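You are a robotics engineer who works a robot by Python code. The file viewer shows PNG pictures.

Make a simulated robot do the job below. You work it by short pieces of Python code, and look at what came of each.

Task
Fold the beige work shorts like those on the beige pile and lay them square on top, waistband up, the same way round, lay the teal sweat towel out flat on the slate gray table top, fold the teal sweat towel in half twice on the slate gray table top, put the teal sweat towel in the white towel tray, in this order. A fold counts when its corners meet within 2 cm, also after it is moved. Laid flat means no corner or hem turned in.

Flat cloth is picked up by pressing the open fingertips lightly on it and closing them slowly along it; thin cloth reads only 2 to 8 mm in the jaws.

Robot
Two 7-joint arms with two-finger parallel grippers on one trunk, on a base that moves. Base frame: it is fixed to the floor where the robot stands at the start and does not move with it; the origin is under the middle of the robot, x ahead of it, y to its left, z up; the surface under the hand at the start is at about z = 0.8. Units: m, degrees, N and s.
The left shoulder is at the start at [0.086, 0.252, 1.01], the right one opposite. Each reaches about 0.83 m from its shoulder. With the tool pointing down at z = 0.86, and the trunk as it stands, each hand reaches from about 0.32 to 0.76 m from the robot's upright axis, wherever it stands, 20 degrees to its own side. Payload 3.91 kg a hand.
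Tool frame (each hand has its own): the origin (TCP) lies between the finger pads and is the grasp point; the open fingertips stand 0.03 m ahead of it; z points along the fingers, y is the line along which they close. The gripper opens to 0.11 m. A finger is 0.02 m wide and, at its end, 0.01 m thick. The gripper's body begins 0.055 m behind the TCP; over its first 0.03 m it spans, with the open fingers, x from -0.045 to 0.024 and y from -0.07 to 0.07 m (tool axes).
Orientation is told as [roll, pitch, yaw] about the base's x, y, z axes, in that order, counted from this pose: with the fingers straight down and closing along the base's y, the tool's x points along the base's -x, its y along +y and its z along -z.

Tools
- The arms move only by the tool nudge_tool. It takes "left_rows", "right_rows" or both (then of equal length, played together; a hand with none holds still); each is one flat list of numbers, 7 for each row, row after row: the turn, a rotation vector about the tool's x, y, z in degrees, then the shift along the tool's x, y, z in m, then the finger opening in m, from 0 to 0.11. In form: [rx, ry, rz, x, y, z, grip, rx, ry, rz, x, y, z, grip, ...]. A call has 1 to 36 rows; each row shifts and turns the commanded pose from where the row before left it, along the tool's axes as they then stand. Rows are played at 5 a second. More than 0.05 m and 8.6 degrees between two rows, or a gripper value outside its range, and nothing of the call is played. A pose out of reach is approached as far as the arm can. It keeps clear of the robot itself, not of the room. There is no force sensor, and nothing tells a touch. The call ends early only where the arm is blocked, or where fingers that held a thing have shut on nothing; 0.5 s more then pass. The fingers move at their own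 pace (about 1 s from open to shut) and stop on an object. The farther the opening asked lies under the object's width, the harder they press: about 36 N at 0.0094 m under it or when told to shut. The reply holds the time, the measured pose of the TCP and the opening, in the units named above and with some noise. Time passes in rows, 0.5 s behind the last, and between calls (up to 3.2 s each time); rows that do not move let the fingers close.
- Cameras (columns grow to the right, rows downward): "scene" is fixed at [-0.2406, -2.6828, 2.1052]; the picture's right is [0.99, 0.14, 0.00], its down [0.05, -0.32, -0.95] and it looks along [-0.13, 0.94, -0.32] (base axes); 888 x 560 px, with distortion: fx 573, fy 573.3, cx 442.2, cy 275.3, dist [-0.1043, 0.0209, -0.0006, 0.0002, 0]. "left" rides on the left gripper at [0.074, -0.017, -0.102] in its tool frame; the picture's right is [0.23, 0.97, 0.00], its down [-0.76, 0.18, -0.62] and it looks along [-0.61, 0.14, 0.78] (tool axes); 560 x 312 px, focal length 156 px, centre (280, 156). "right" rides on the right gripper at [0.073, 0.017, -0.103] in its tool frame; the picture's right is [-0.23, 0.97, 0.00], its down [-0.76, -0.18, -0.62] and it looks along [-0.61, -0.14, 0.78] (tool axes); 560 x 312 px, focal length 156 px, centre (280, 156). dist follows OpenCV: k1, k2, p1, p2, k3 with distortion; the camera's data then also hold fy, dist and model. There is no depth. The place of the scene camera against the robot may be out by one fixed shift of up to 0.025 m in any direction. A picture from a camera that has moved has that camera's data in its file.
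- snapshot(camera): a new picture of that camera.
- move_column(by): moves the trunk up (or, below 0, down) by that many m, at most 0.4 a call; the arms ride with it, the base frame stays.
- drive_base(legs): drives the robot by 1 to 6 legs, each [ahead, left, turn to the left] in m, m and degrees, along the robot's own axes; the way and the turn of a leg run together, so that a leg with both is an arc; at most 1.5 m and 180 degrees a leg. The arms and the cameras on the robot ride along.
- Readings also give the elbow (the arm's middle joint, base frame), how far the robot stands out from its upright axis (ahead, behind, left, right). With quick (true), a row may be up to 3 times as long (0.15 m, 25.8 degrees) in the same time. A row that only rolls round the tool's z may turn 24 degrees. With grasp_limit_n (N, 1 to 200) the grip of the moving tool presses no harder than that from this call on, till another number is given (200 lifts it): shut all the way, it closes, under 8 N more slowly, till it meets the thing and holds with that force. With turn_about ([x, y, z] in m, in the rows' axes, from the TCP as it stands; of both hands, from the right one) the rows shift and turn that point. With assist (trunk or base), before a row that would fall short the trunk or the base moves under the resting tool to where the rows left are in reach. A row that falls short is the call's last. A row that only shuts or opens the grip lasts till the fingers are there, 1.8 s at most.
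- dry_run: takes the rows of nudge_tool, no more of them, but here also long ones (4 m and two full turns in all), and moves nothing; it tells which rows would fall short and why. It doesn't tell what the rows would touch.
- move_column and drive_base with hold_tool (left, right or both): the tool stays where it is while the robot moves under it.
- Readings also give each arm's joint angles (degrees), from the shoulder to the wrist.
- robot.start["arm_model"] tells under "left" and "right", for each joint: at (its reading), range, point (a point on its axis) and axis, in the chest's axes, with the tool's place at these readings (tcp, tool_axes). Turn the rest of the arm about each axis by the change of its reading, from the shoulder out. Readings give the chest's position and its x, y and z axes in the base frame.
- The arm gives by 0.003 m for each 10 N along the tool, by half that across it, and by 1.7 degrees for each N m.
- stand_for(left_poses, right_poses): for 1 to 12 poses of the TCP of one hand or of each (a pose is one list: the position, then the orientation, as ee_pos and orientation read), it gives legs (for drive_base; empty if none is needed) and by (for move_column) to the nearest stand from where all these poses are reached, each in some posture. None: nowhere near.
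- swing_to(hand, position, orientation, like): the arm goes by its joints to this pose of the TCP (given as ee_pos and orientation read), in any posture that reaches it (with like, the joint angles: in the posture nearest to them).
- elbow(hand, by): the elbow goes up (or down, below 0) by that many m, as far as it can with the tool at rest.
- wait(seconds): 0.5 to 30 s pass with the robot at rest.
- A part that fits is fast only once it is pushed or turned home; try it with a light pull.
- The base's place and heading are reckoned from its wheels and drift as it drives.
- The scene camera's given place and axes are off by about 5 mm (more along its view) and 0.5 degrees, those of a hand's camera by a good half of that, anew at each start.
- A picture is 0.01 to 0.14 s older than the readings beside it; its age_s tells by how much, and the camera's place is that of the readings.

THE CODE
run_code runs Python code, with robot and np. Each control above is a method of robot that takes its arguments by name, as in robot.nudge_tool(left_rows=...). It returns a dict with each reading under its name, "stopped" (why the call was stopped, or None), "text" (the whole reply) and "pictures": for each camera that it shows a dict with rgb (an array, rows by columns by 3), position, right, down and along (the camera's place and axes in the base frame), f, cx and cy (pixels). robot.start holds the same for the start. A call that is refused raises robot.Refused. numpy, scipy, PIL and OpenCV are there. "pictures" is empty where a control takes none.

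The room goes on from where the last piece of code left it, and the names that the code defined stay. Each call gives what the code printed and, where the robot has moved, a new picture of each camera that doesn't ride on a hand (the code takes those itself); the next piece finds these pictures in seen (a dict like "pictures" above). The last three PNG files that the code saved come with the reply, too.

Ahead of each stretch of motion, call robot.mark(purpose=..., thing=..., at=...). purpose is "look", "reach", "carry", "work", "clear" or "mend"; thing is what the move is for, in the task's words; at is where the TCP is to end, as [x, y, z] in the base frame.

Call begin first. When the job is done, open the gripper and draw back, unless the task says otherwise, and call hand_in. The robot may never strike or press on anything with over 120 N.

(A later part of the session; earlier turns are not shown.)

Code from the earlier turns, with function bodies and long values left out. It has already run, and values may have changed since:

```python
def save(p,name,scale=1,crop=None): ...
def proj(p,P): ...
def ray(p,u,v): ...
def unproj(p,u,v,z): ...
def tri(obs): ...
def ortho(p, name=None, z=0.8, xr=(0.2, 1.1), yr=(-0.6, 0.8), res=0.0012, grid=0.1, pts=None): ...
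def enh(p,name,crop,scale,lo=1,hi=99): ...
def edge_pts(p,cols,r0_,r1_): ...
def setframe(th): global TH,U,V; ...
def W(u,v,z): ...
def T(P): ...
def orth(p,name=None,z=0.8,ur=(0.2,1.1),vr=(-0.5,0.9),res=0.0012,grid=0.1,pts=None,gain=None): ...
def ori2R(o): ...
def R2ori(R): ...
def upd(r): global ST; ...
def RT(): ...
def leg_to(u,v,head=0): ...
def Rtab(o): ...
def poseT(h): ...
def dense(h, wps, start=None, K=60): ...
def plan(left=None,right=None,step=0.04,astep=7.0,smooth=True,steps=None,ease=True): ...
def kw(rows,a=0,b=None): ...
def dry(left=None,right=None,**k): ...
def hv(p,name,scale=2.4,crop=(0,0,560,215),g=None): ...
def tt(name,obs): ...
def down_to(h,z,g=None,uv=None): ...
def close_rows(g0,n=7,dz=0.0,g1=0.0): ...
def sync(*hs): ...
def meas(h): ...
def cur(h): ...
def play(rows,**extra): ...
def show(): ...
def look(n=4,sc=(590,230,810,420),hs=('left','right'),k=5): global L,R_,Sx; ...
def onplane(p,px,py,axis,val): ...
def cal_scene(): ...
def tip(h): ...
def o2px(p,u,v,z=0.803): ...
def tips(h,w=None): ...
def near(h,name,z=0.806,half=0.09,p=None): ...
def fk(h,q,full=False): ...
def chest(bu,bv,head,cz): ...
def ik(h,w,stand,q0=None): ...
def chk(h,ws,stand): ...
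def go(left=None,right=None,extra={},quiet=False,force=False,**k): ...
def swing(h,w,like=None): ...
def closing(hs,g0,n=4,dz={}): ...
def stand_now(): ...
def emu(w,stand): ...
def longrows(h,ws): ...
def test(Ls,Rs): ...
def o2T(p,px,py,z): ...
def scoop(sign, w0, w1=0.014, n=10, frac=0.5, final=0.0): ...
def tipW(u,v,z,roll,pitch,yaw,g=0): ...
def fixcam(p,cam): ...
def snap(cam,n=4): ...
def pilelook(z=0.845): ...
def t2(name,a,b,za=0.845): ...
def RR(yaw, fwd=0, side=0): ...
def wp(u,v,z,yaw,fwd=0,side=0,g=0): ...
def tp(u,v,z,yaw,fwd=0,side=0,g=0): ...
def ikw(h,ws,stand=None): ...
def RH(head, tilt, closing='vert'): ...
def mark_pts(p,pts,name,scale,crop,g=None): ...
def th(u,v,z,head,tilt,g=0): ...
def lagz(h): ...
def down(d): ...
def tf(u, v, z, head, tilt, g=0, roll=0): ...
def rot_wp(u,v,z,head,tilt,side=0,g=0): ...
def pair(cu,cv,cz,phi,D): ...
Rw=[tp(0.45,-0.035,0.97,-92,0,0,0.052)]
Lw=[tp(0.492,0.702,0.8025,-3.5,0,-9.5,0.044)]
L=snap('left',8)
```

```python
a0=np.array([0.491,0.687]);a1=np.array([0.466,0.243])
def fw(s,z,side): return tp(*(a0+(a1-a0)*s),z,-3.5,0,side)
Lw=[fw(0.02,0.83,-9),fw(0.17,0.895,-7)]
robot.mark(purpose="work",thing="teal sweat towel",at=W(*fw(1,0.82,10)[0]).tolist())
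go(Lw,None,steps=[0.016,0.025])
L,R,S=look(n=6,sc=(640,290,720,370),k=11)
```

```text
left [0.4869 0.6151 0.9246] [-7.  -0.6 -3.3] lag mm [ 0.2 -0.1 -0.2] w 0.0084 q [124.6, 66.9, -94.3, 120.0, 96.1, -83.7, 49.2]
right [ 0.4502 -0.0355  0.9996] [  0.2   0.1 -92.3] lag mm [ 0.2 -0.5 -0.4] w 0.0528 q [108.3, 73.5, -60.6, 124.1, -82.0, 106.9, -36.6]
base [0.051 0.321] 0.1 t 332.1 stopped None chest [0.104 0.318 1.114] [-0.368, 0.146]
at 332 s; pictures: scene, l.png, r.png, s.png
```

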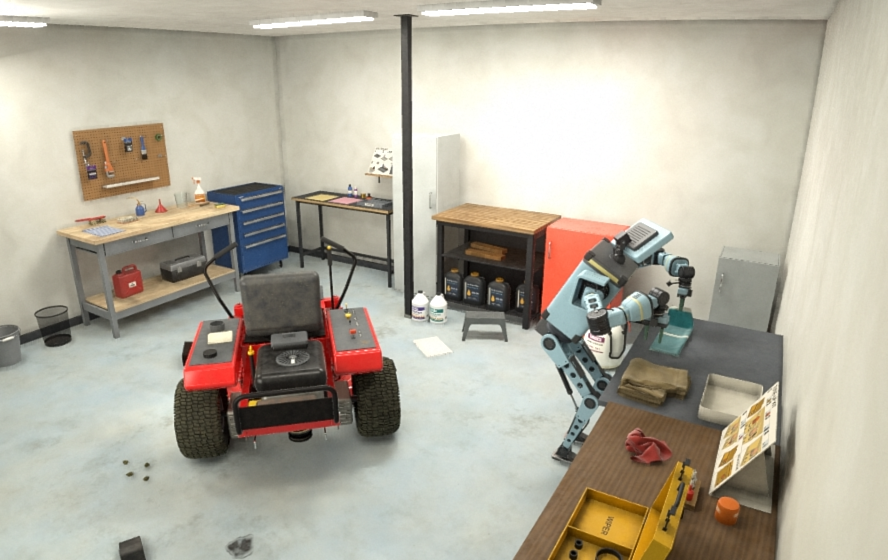

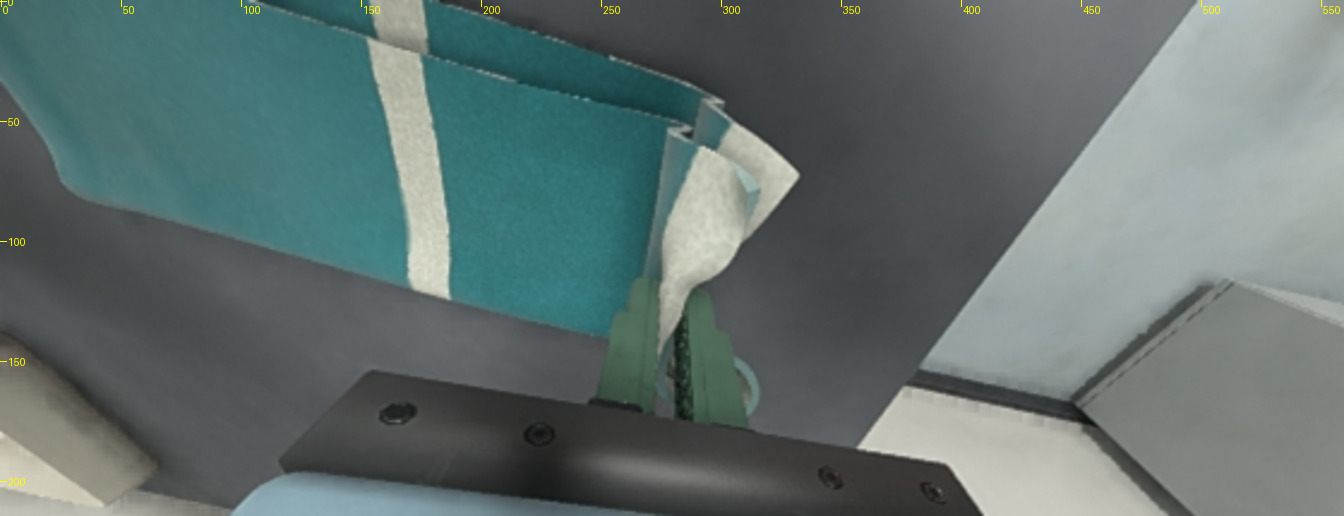

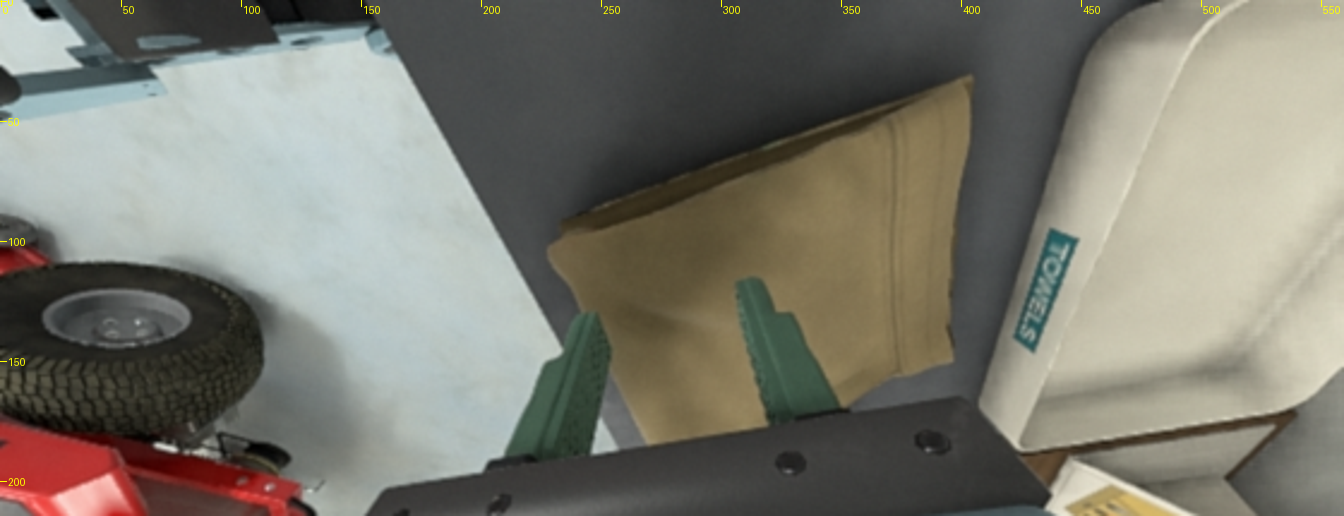

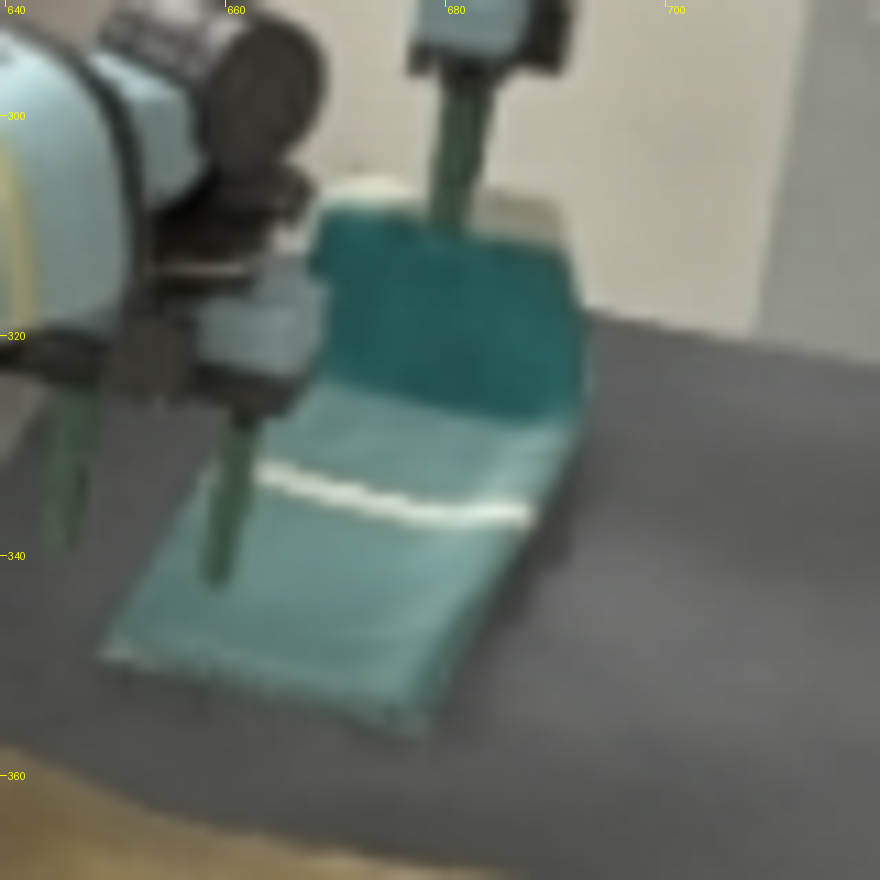

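```python
Lw=[fw(0.32,0.937,-2),fw(0.52,0.955,6),fw(0.78,0.915,15),fw(0.95,0.845,22)]
ikw('left',Lw+[fw(1.0,0.822,22),fw(1.08,0.83,18)])
go(Lw,None,steps=[0.028,0.028,0.028,0.02])
L,R,S=look(n=8,sc=(640,290,720,370),k=11); Lp15=L
orth(L,'r.png',z=0.81,ur=(0.36,0.62),vr=(0.16,0.52),res=0.0003,grid=0.02,gain=(20,200),pts=tips('left'))
```

```text
left [0.483, 0.546, 0.967, -1.996, -0.122, -3.498] OK  [123, 53, -87, 120, 98, -93, 64] elb [0.34 0.82 1.13] wr [0.48 0.55 1.16]
   left [0.478, 0.453, 0.985, 5.989, 0.366, -3.481] OK  [127, 33, -89, 115, 99, -98, 78] elb [0.4  0.73 1.16] wr [0.48 0.43 1.17]
   left [0.472, 0.333, 0.944, 14.973, 0.905, -3.381] OK  [125, 8, -94, 99, 97, -100, 87] elb [0.45 0.59 1.15] wr [0.47 0.28 1.13]
   left [0.467, 0.254, 0.873, 21.963, 1.31, -3.246] OK  [118, -10, -101, 80, 94, -101, 86] elb [0.44 0.48 1.11] wr [0.47 0.18 1.05]
   left [0.466, 0.232, 0.85, 21.963, 1.31, -3.246] OK  [116, -15, -103, 74, 92, -99, 85] elb [0.43 0.46 1.09] wr [0.47 0.16 1.03]
   left [0.464, 0.198, 0.859, 17.969, 1.081, -3.329] OK  [116, -18, -101, 69, 92, -98, 84] elb [0.42 0.44 1.09] wr [0.46 0.14 1.04]
left [0.4673 0.2537 0.8727] [21.9  1.3 -3. ] lag mm [ 0.  -0.3 -0.1] w 0.0059 q [124.1, -10.5, -104.2, 82.0, 97.1, -97.7, 87.6]
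right [ 0.45   -0.0356  0.9995] [  0.2   0.1 -92.3] lag mm [-0.  -0.6 -0.5] w 0.0528 q [108.4, 73.5, -60.5, 124.1, -81.9, 107.1, -36.5]
base [0.051 0.321] 0.1 t 336.0 stopped None chest [0.104 0.318 1.112] [-0.368, 0.146]
at 336 s; pictures: scene, l.png, s.png, r.png
```

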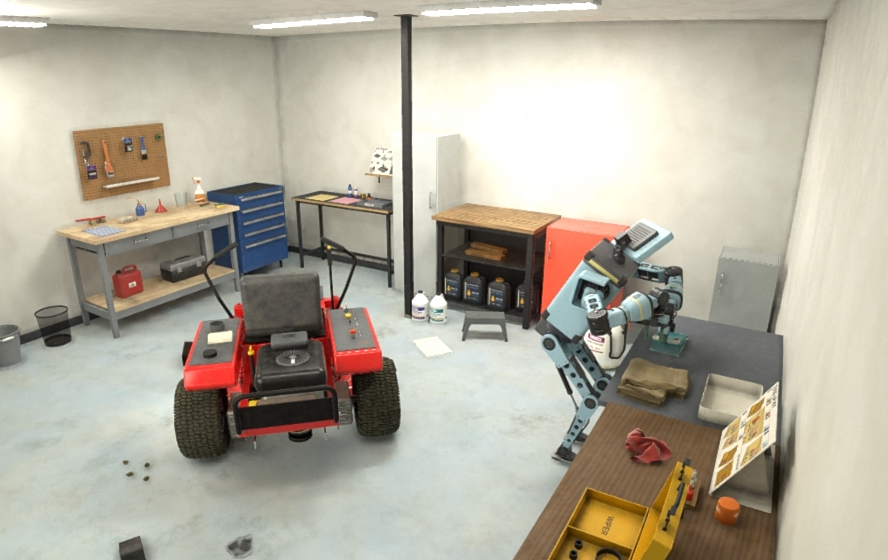

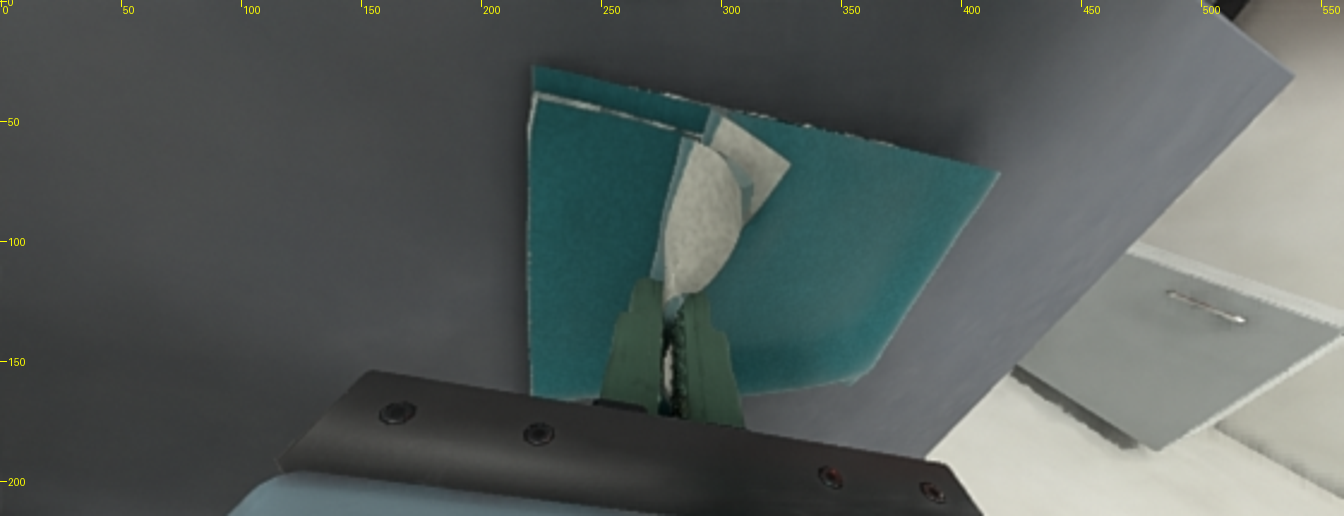

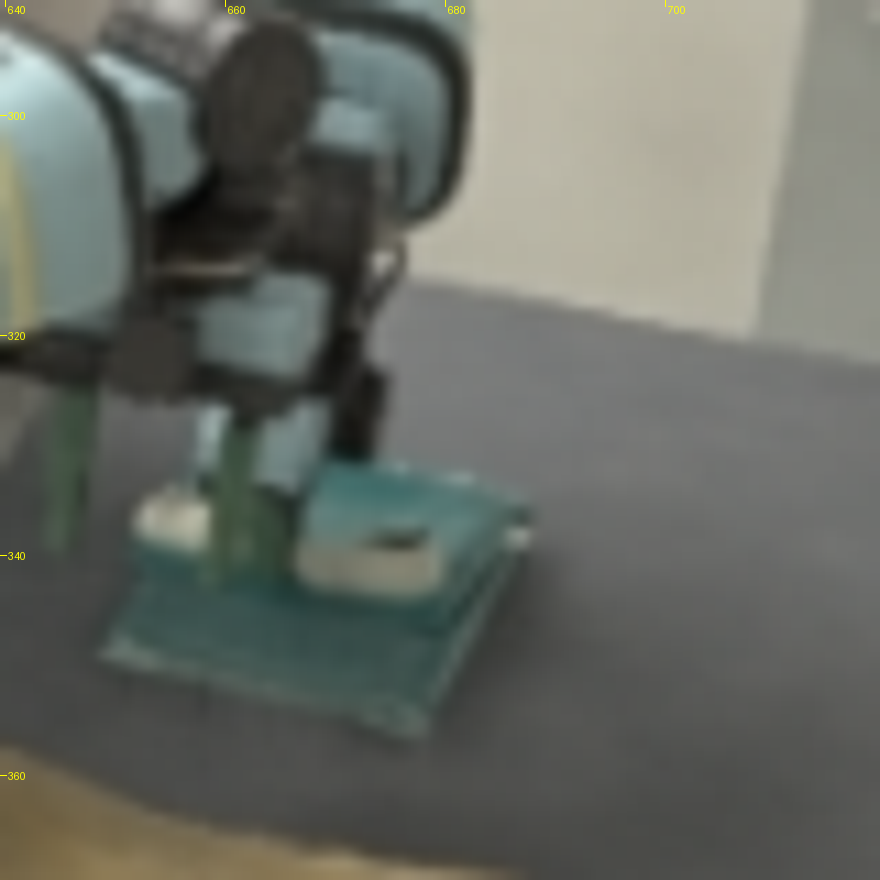

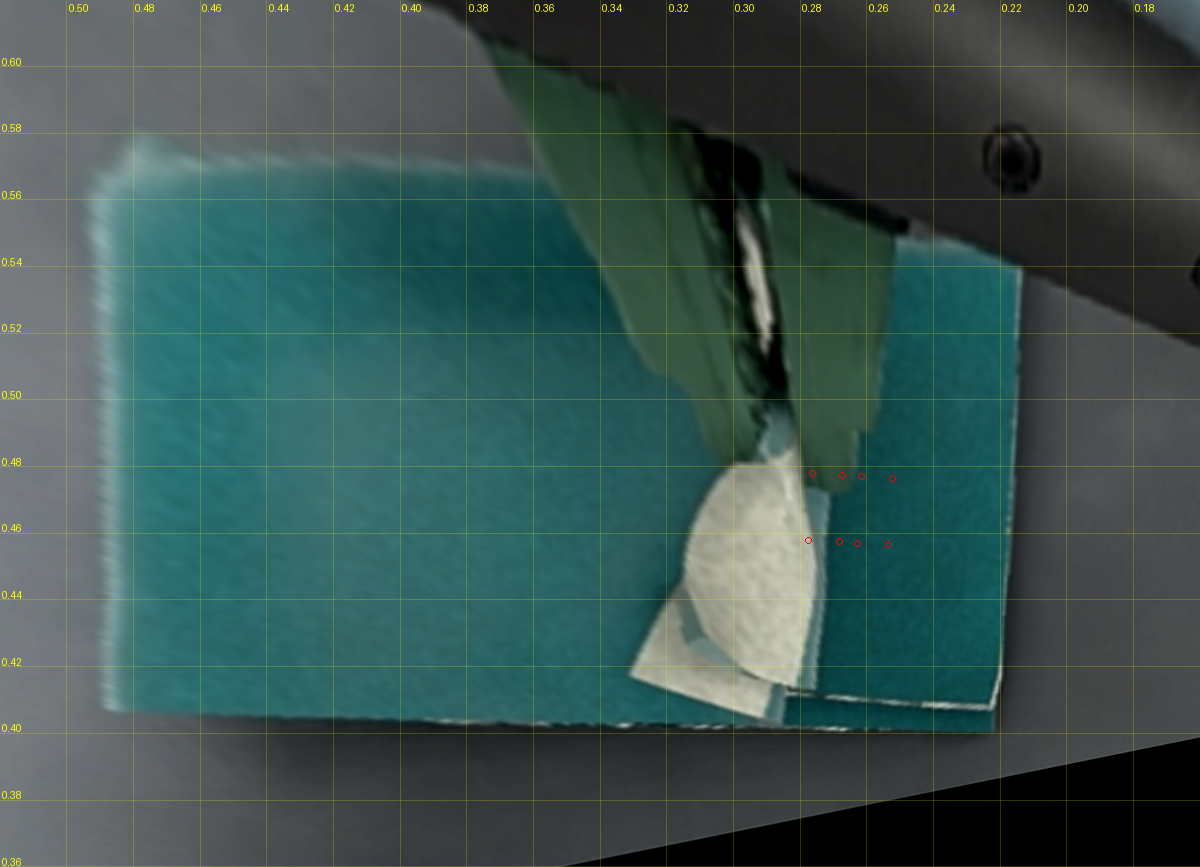

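```python
Lw=[tp(0.466,0.2435,0.821,-3.5,0,24,0)]
go(Lw,None,step=0.01)
Lw=[tp(0.466,0.234,0.8225,-3.5,0,22,0.02),tp(0.466,0.222,0.824,-3.5,0,18,0.034),tp(0.465,0.200,0.830,-3.5,0,14,0.036),tp(0.47,0.225,0.885,-3.5,0,8,0.046),tp(0.48,0.27,0.92,-3.5,0,0,0.05)]
robot.mark(purpose="clear",thing="teal sweat towel",at=W(*Lw[-1][0]).tolist())
go(Lw,None,steps=[0.006,0.007,0.012,0.025,0.03])
L,R,S=look(n=10,sc=(640,300,710,370),k=13); Lp16,Sp16=L,S
orth(L,'r.png',z=0.812,ur=(0.36,0.62),vr=(0.16,0.52),res=0.0003,grid=0.02,gain=(20,200))
```

```text
left [0.4661 0.2311 0.8488] [23.8  1.4 -3.2] lag mm [ 0.1 -0.2  0.4] w 0.0063 q [116.5, -15.3, -101.8, 74.1, 90.1, -102.5, 85.9]
right [ 0.45   -0.0355  0.9996] [  0.2   0.1 -92.3] lag mm [ 0.  -0.5 -0.4] w 0.0528 q [108.1, 73.6, -60.7, 124.1, -82.2, 106.8, -36.6]
base [0.051 0.321] 0.1 t 337.8 stopped None chest [0.103 0.318 1.115] [-0.368, 0.146]
left [0.4797 0.2707 0.95  ] [-0.1 -0.1 -3.8] lag mm [-0.3  0.7 -0. ] w 0.0504 q [118.1, 5.9, -82.2, 97.1, 89.4, -97.6, 87.2]
right [ 0.45   -0.0356  0.9995] [  0.1   0.2 -92.3] lag mm [-0.  -0.6 -0.5] w 0.0528 q [108.3, 73.6, -60.6, 124.1, -82.0, 107.0, -36.6]
base [0.051 0.321] 0.1 t 340.4 stopped None chest [0.104 0.318 1.113] [-0.368, 0.146]
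at 340 s; pictures: scene, l.png, s.png, r.png
```

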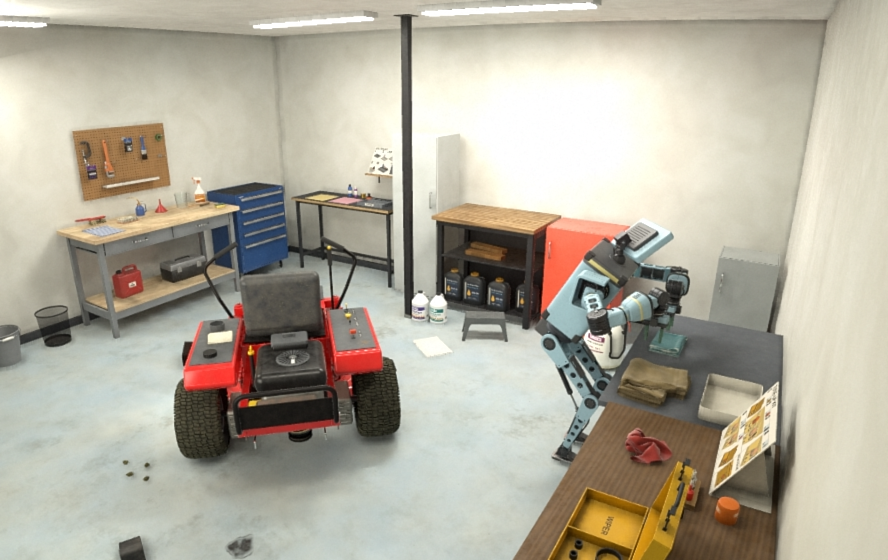

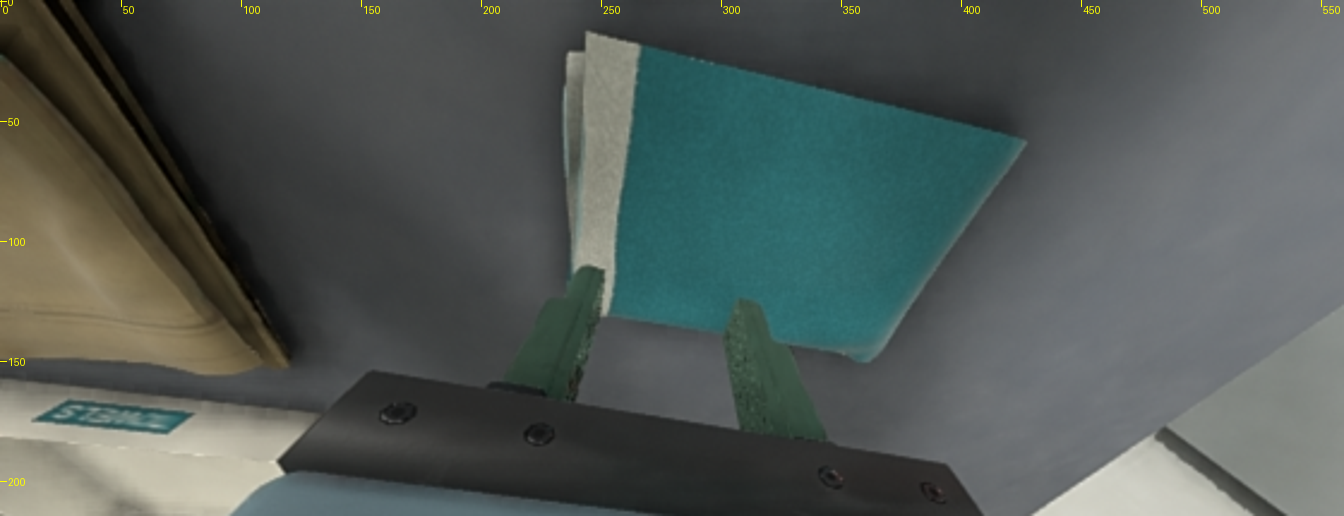

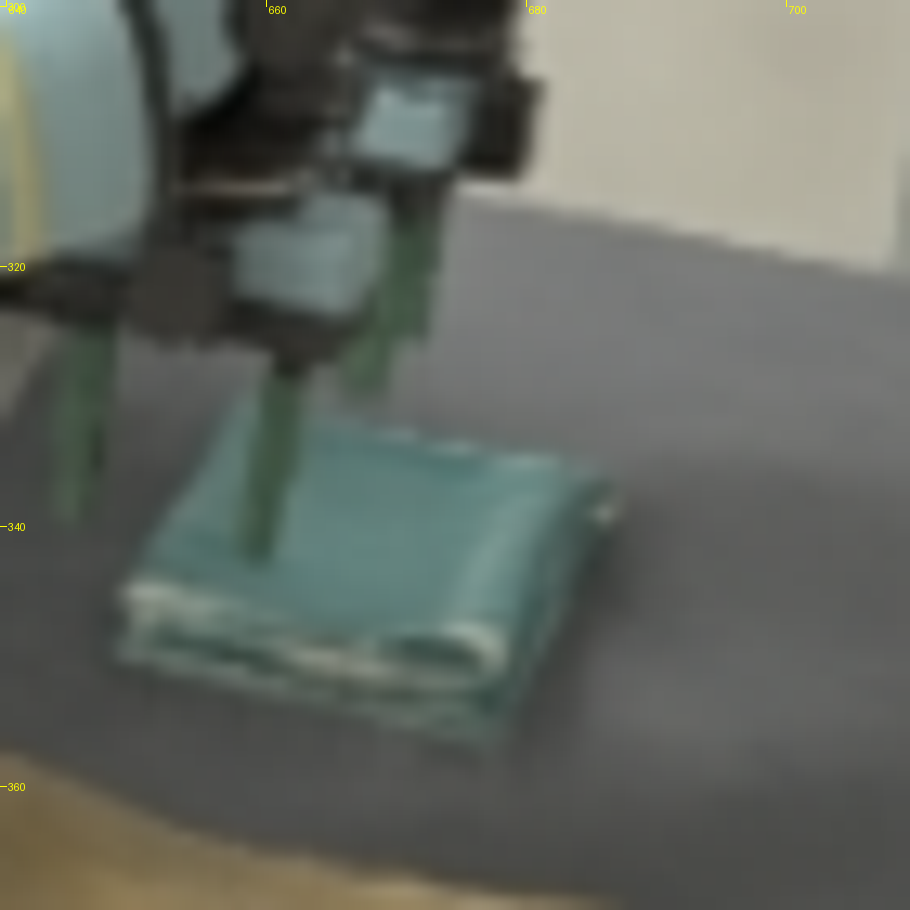

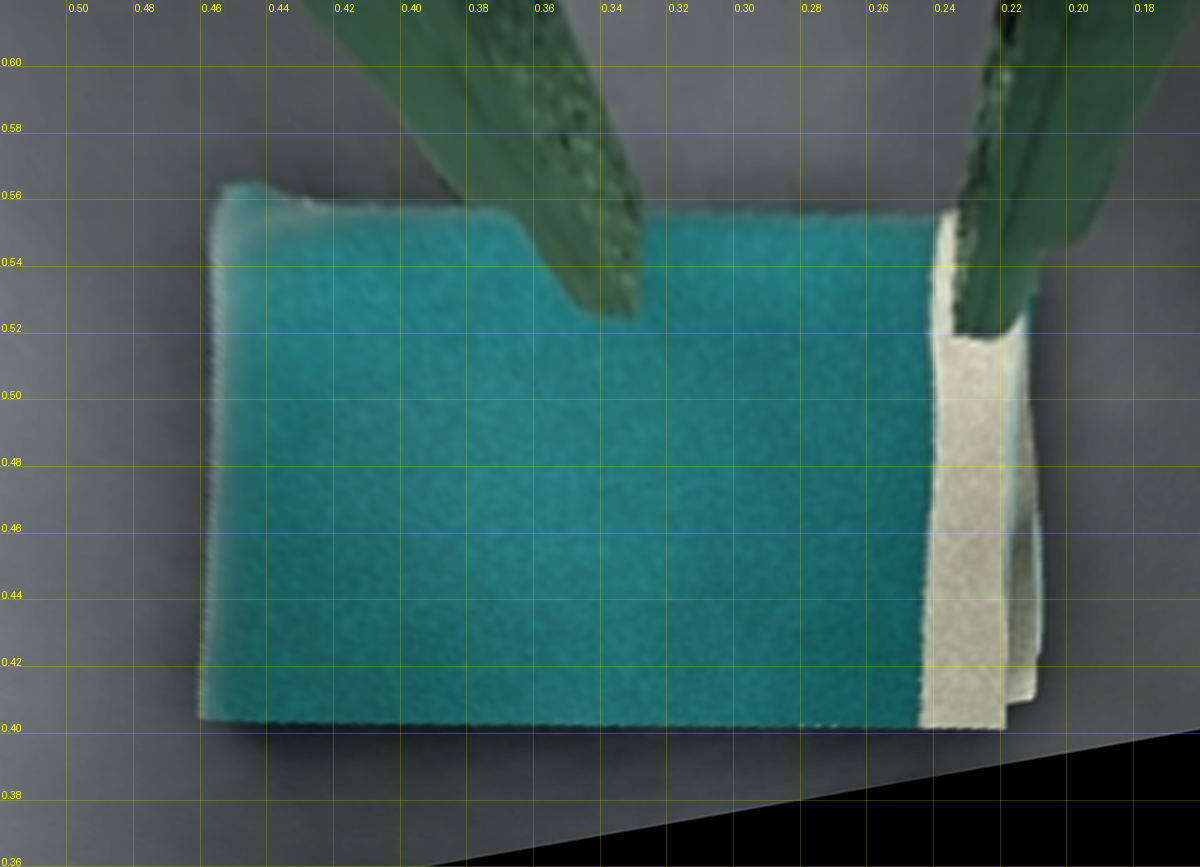

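```python
Lw=[tp(0.485,0.37,0.91,-3,0,-4,0.06),tp(0.485,0.445,0.885,-2,0,-10,0.065)]
Rw=[tp(0.46,0.07,0.95,-48,0,8,0.052),tp(0.46,0.175,0.862,-3,0,17,0.052)]
ikw('left',Lw); ikw('right',Rw)
robot.mark(purpose="reach",thing="teal sweat towel",at=W(*Rw[-1][0]).tolist())
go(Lw,Rw,step=0.03)
L,R,S=look(n=10,sc=(640,300,710,370),k=13); Lp17,Rp17,Sp17=L,R,S
print(T(R['position']),T(L['position']))
```

```text
left [0.485, 0.372, 0.94, -3.995, -0.209, -2.993] OK  [119, 25, -88, 110, 93, -88, 82] elb [0.43 0.69 1.12] wr [0.48 0.39 1.13]
   left [0.485, 0.45, 0.915, -9.994, -0.347, -1.97] OK  [115, 42, -88, 118, 91, -82, 74] elb [0.38 0.77 1.09] wr [0.48 0.48 1.1 ]
   right [0.46, 0.066, 0.98, 5.372, 5.936, -47.721] OK  [128, 64, -91, 125, -77, 88, -70] elb [ 0.29 -0.22  1.14] wr [0.46 0.04 1.17]
   right [0.46, 0.166, 0.891, 16.978, 0.877, -2.869] OK  [115, 52, -94, 125, -89, 70, -105] elb [ 0.34 -0.17  1.1 ] wr [0.46 0.11 1.07]
left [0.4851 0.4508 0.915 ] [-10.   -0.4  -1.9] lag mm [0.1 0.6 0.5] w 0.0633 q [109.5, 42.2, -78.6, 119.5, 88.1, -87.9, 74.3]
right [0.4601 0.1658 0.8905] [17.2  0.8 -3.1] lag mm [ 0.1 -0.4 -0.2] w 0.0528 q [95.1, 50.0, -68.0, 126.6, -96.0, 84.8, -103.8]
base [0.051 0.321] 0.1 t 343.5 stopped None chest [0.103 0.318 1.114] [-0.368, 0.146]
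[0.38738017 0.15520134 0.9941    ] [0.40942909 0.45325982 1.0181    ]
at 343 s; pictures: scene, l.png, r.png, s.png
```

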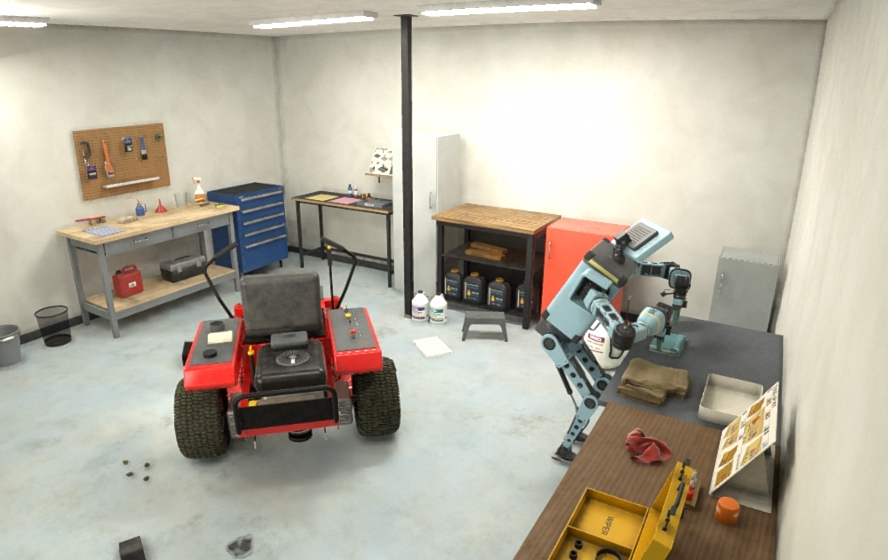

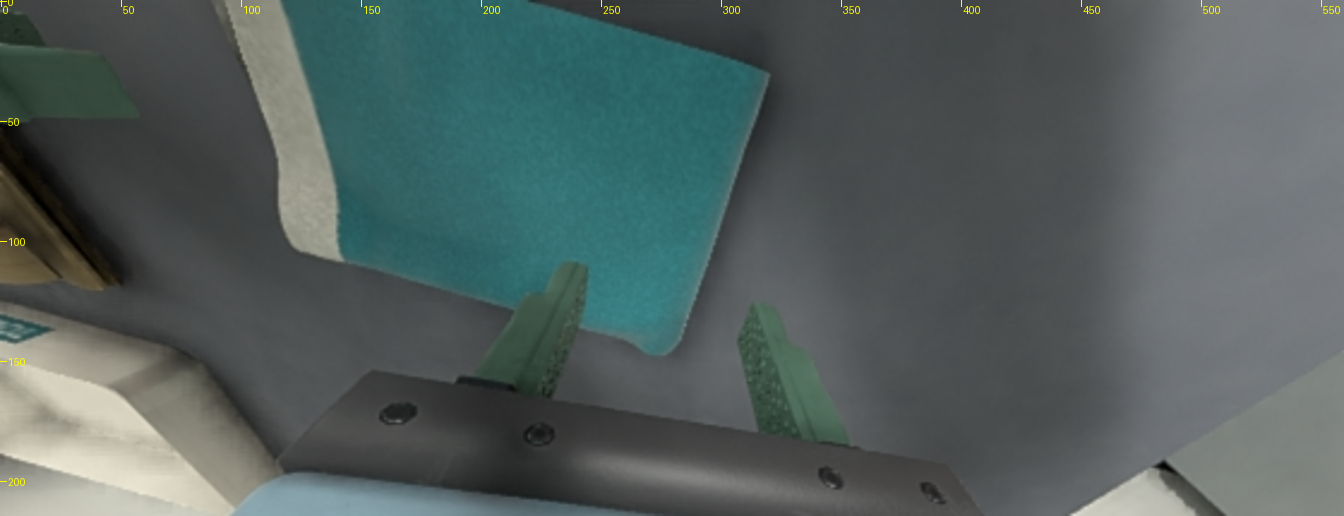

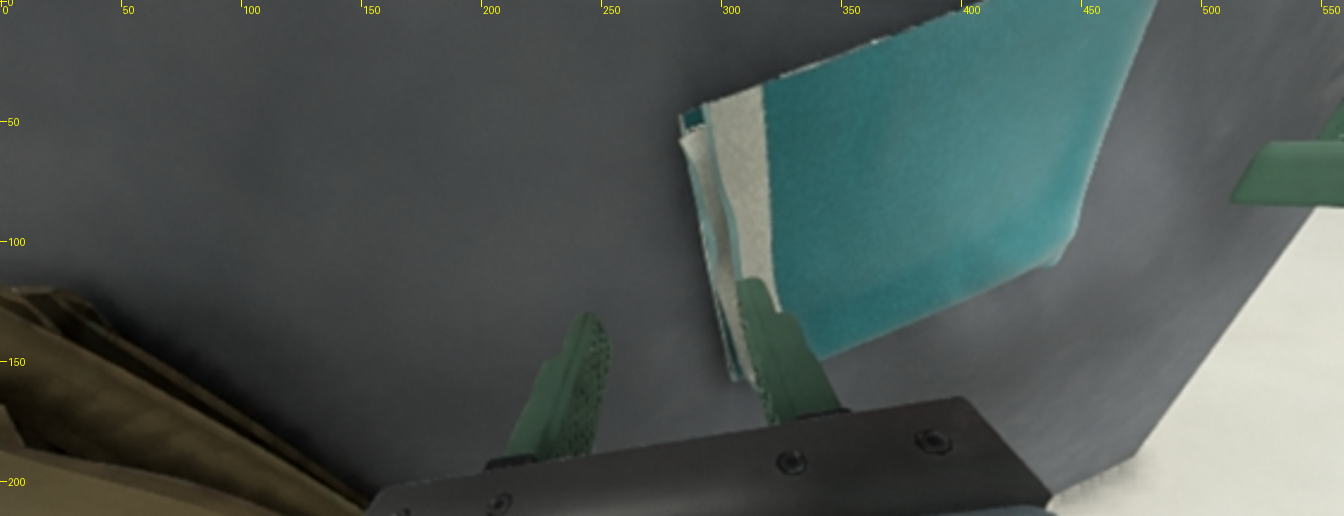

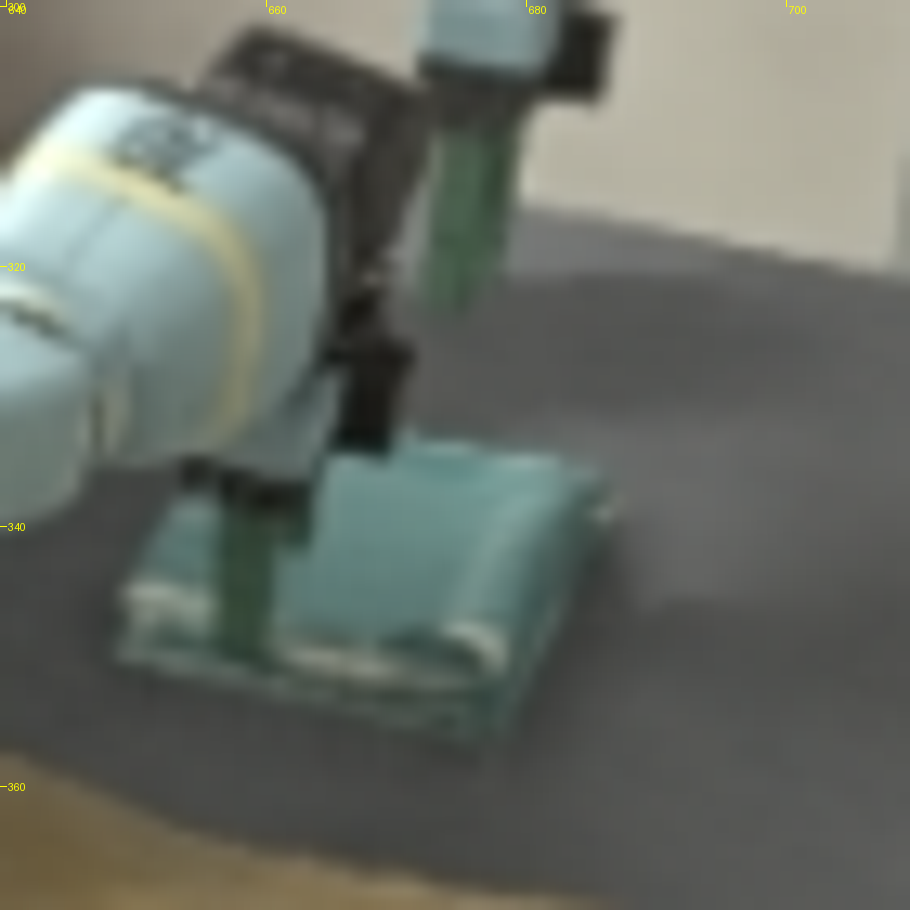

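```python
Rp17=snap('right',16)
hv(Rp17,'r.png',16,(268,30,338,100),g=(20,190))
hv(Rp17,'r2.png',8,(260,30,360,170),g=(20,190))
hv(Lp16,'l.png',16,(222,0,282,60),g=(20,190))
```

```text
at 343 s; pictures: r.png, r2.png, l.png
```

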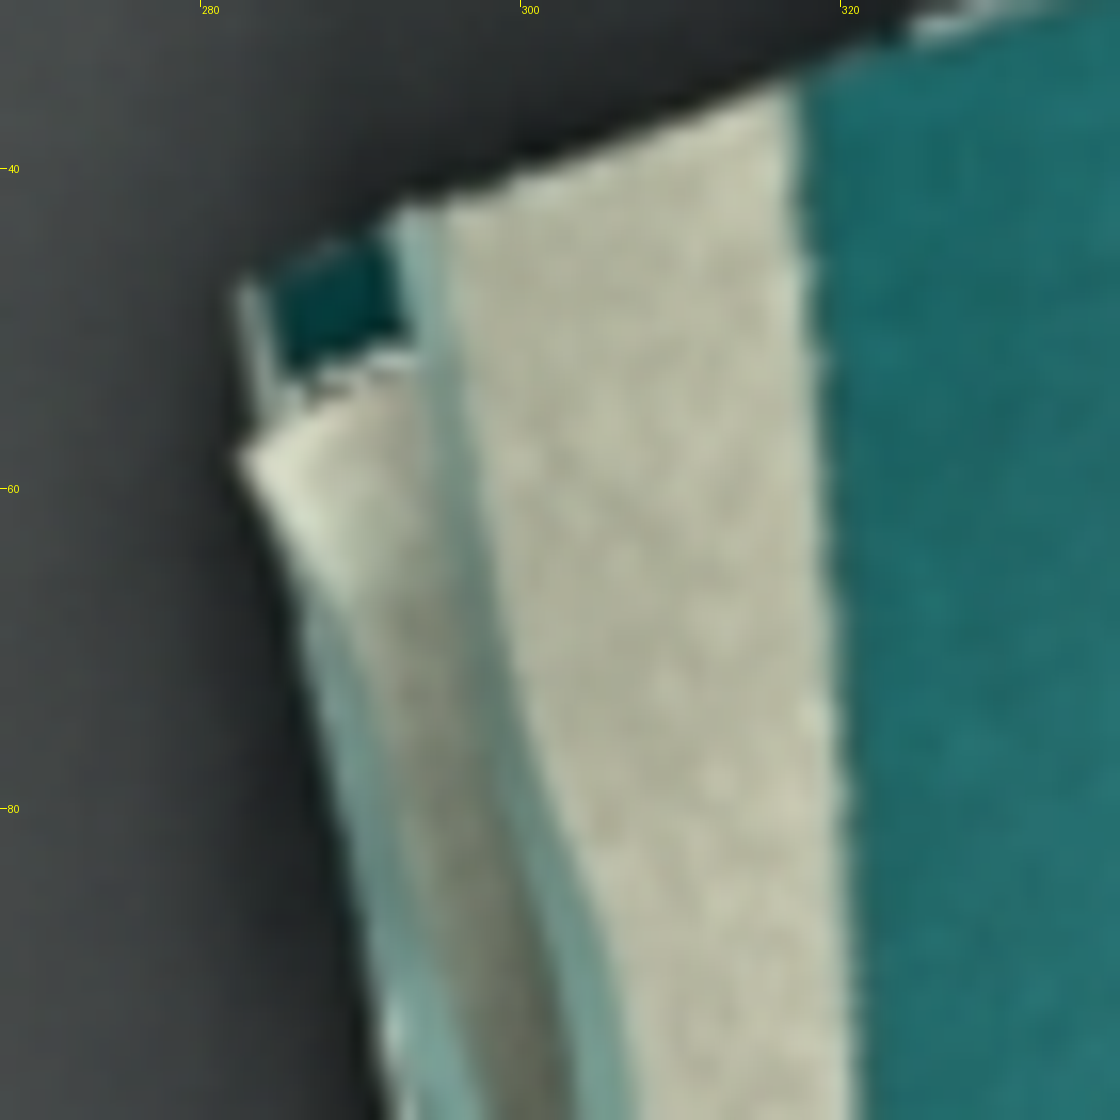

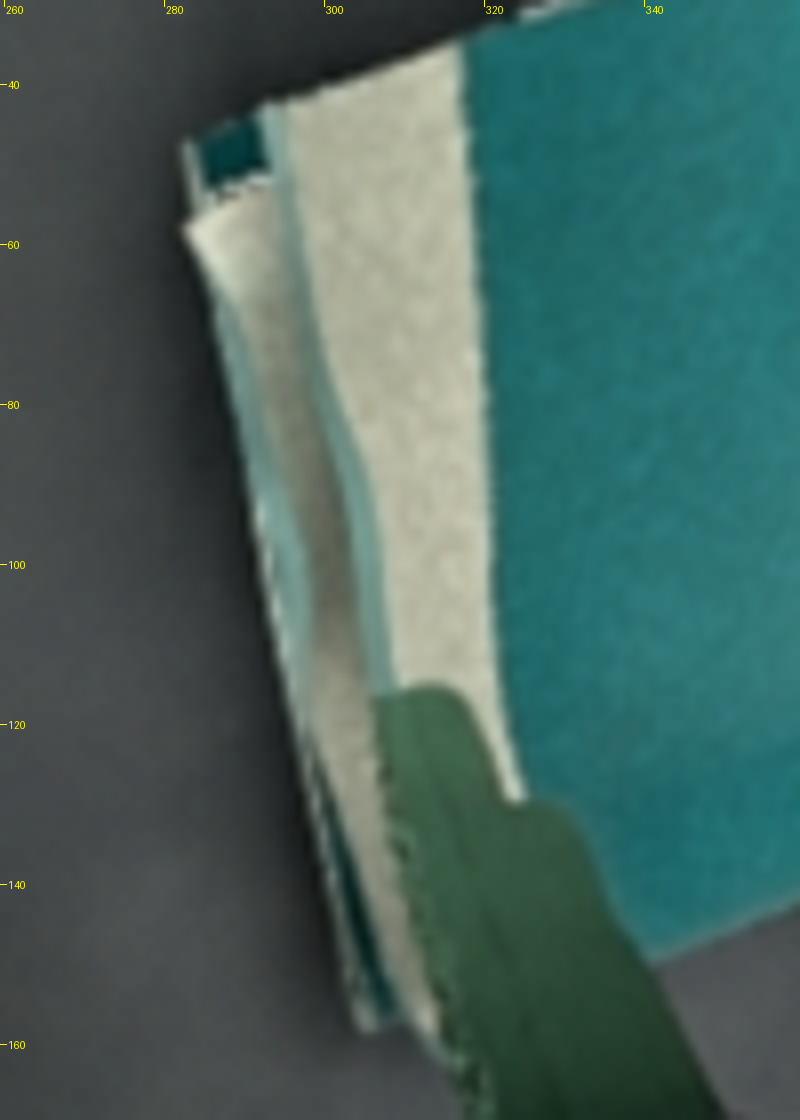

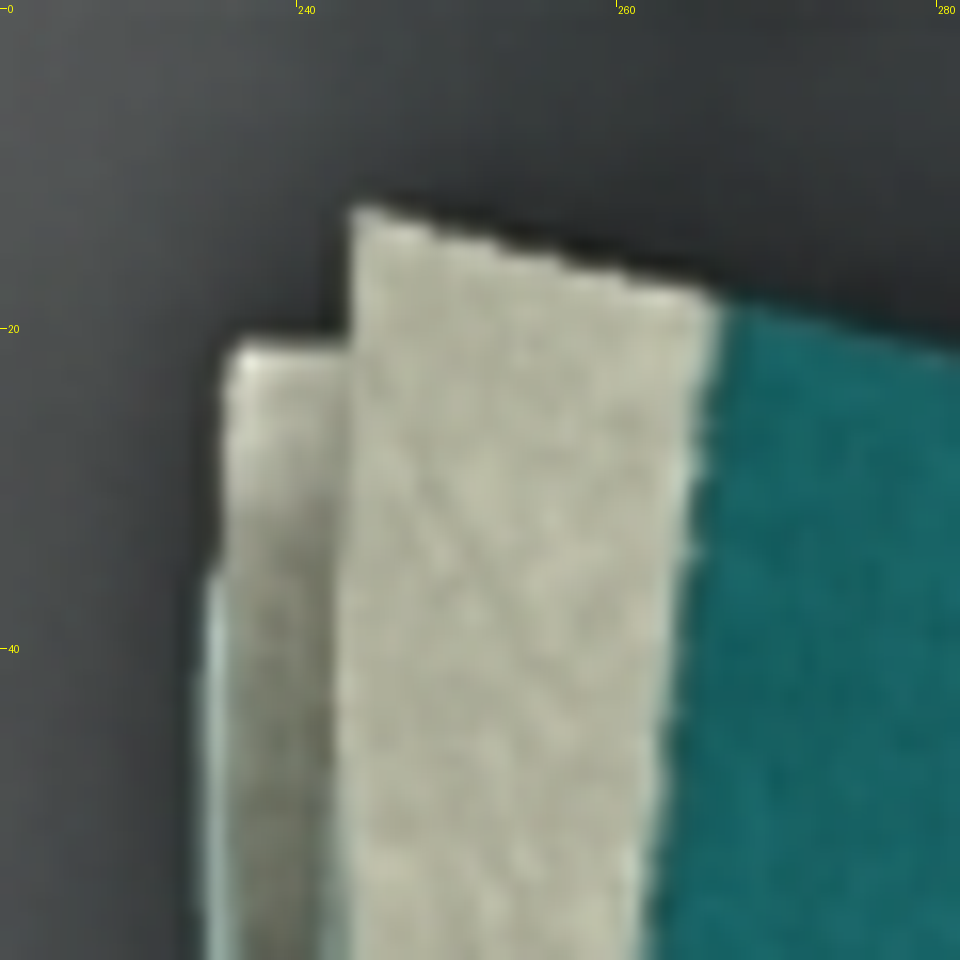

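```python
print('C1 by right',o2T(Rp17,283,47.5,0.803),'by left earlier',o2T(Lp15,222,27,0.800))
tt('C3',[(Rp17,293.5,42.5),(Lp16,244,12.3)])
tt('C4',[(Rp17,282.5,58),(Lp16,236,21)])
tt('C3 band',[(Rp17,317,34),(Lp16,266.5,18)])
tt('fold near',[(Lp17,320,30.5),(Lp16,427,59)])
for nm,px in (('bottom',(649,350)),('top',(649.3,345))):
    o,d=ray(Sp17,*px); o=T(o); d=T(d); print(nm,(o+d*(0.22-o[1])/d[1]).round(4))
```

```text
C1 by right [0.4016 0.2146 0.803 ] by left earlier [0.4013 0.2237 0.8   ]
C3 [0.4004 0.2203 0.8204] [0.0009, 0.0009]
C4 [0.41   0.2095 0.8094] [0.0004, 0.0004]
C3 band [0.4007 0.245  0.821 ] [0.0009, 0.0009]
fold near [0.4057 0.461  0.8106] [0.0006, 0.0006]
bottom [0.4007 0.22   0.7986]
top [0.3987 0.22   0.8265]
at 343 s; pictures: none, as the robot has not moved
```

```python
Rw=[tp(0.421,0.200,0.842,-3,0,0,0.052),tp(0.419,0.202,0.8125,-3,0,0,0.052)]
robot.mark(purpose="work",thing="teal sweat towel",at=W(*Rw[-1][0]).tolist())
go(None,Rw,steps=[0.025,0.008])
if lagz('right')<1.0:
    down({'right':0.003}); print(lagz('right'))
Rw=[tp(0.423,0.200,0.84,-3,0,2,0.052),tp(0.462,0.190,0.862,-3,0,14,0.056)]
robot.mark(purpose="reach",thing="teal sweat towel",at=W(*Rw[-1][0]).tolist())
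go(None,Rw,steps=[0.012,0.02])
Rp18=snap('right',16); Sp18=snap('scene',16)
hv(Rp18,'r.png',14,(250,30,340,110),g=(20,190))
hv(Sp18,'s.png',20,(642,325,692,360),g=(40,220))
```

```text
left [0.4849 0.4504 0.9151] [-10.   -0.4  -1.9] lag mm [-0.1  0.2  0.6] w 0.0633 q [109.5, 42.1, -78.7, 119.5, 88.1, -87.9, 74.3]
right [0.4198 0.2014 0.8443] [ 0.3  0.  -3.2] lag mm [ 0.8 -0.6  1.8] w 0.0528 q [96.5, 35.9, -79.6, 128.2, -106.7, 98.2, -87.2]
base [0.051 0.321] 0.1 t 345.2 stopped None chest [0.103 0.318 1.114] [-0.368, 0.146]
left [0.4851 0.4505 0.9149] [-10.   -0.4  -1.9] lag mm [0.1 0.3 0.4] w 0.0633 q [109.5, 42.1, -78.6, 119.5, 88.1, -87.9, 74.3]
right [0.4632 0.182  0.8907] [14.   0.9 -3. ] lag mm [ 1.2 -0.8 -0.4] w 0.056 q [96.5, 45.1, -69.0, 124.9, -97.4, 88.9, -100.6]
base [0.051 0.321] 0.1 t 346.6 stopped None chest [0.103 0.318 1.114] [-0.368, 0.146]
at 347 s; pictures: scene, r.png, s.png
```

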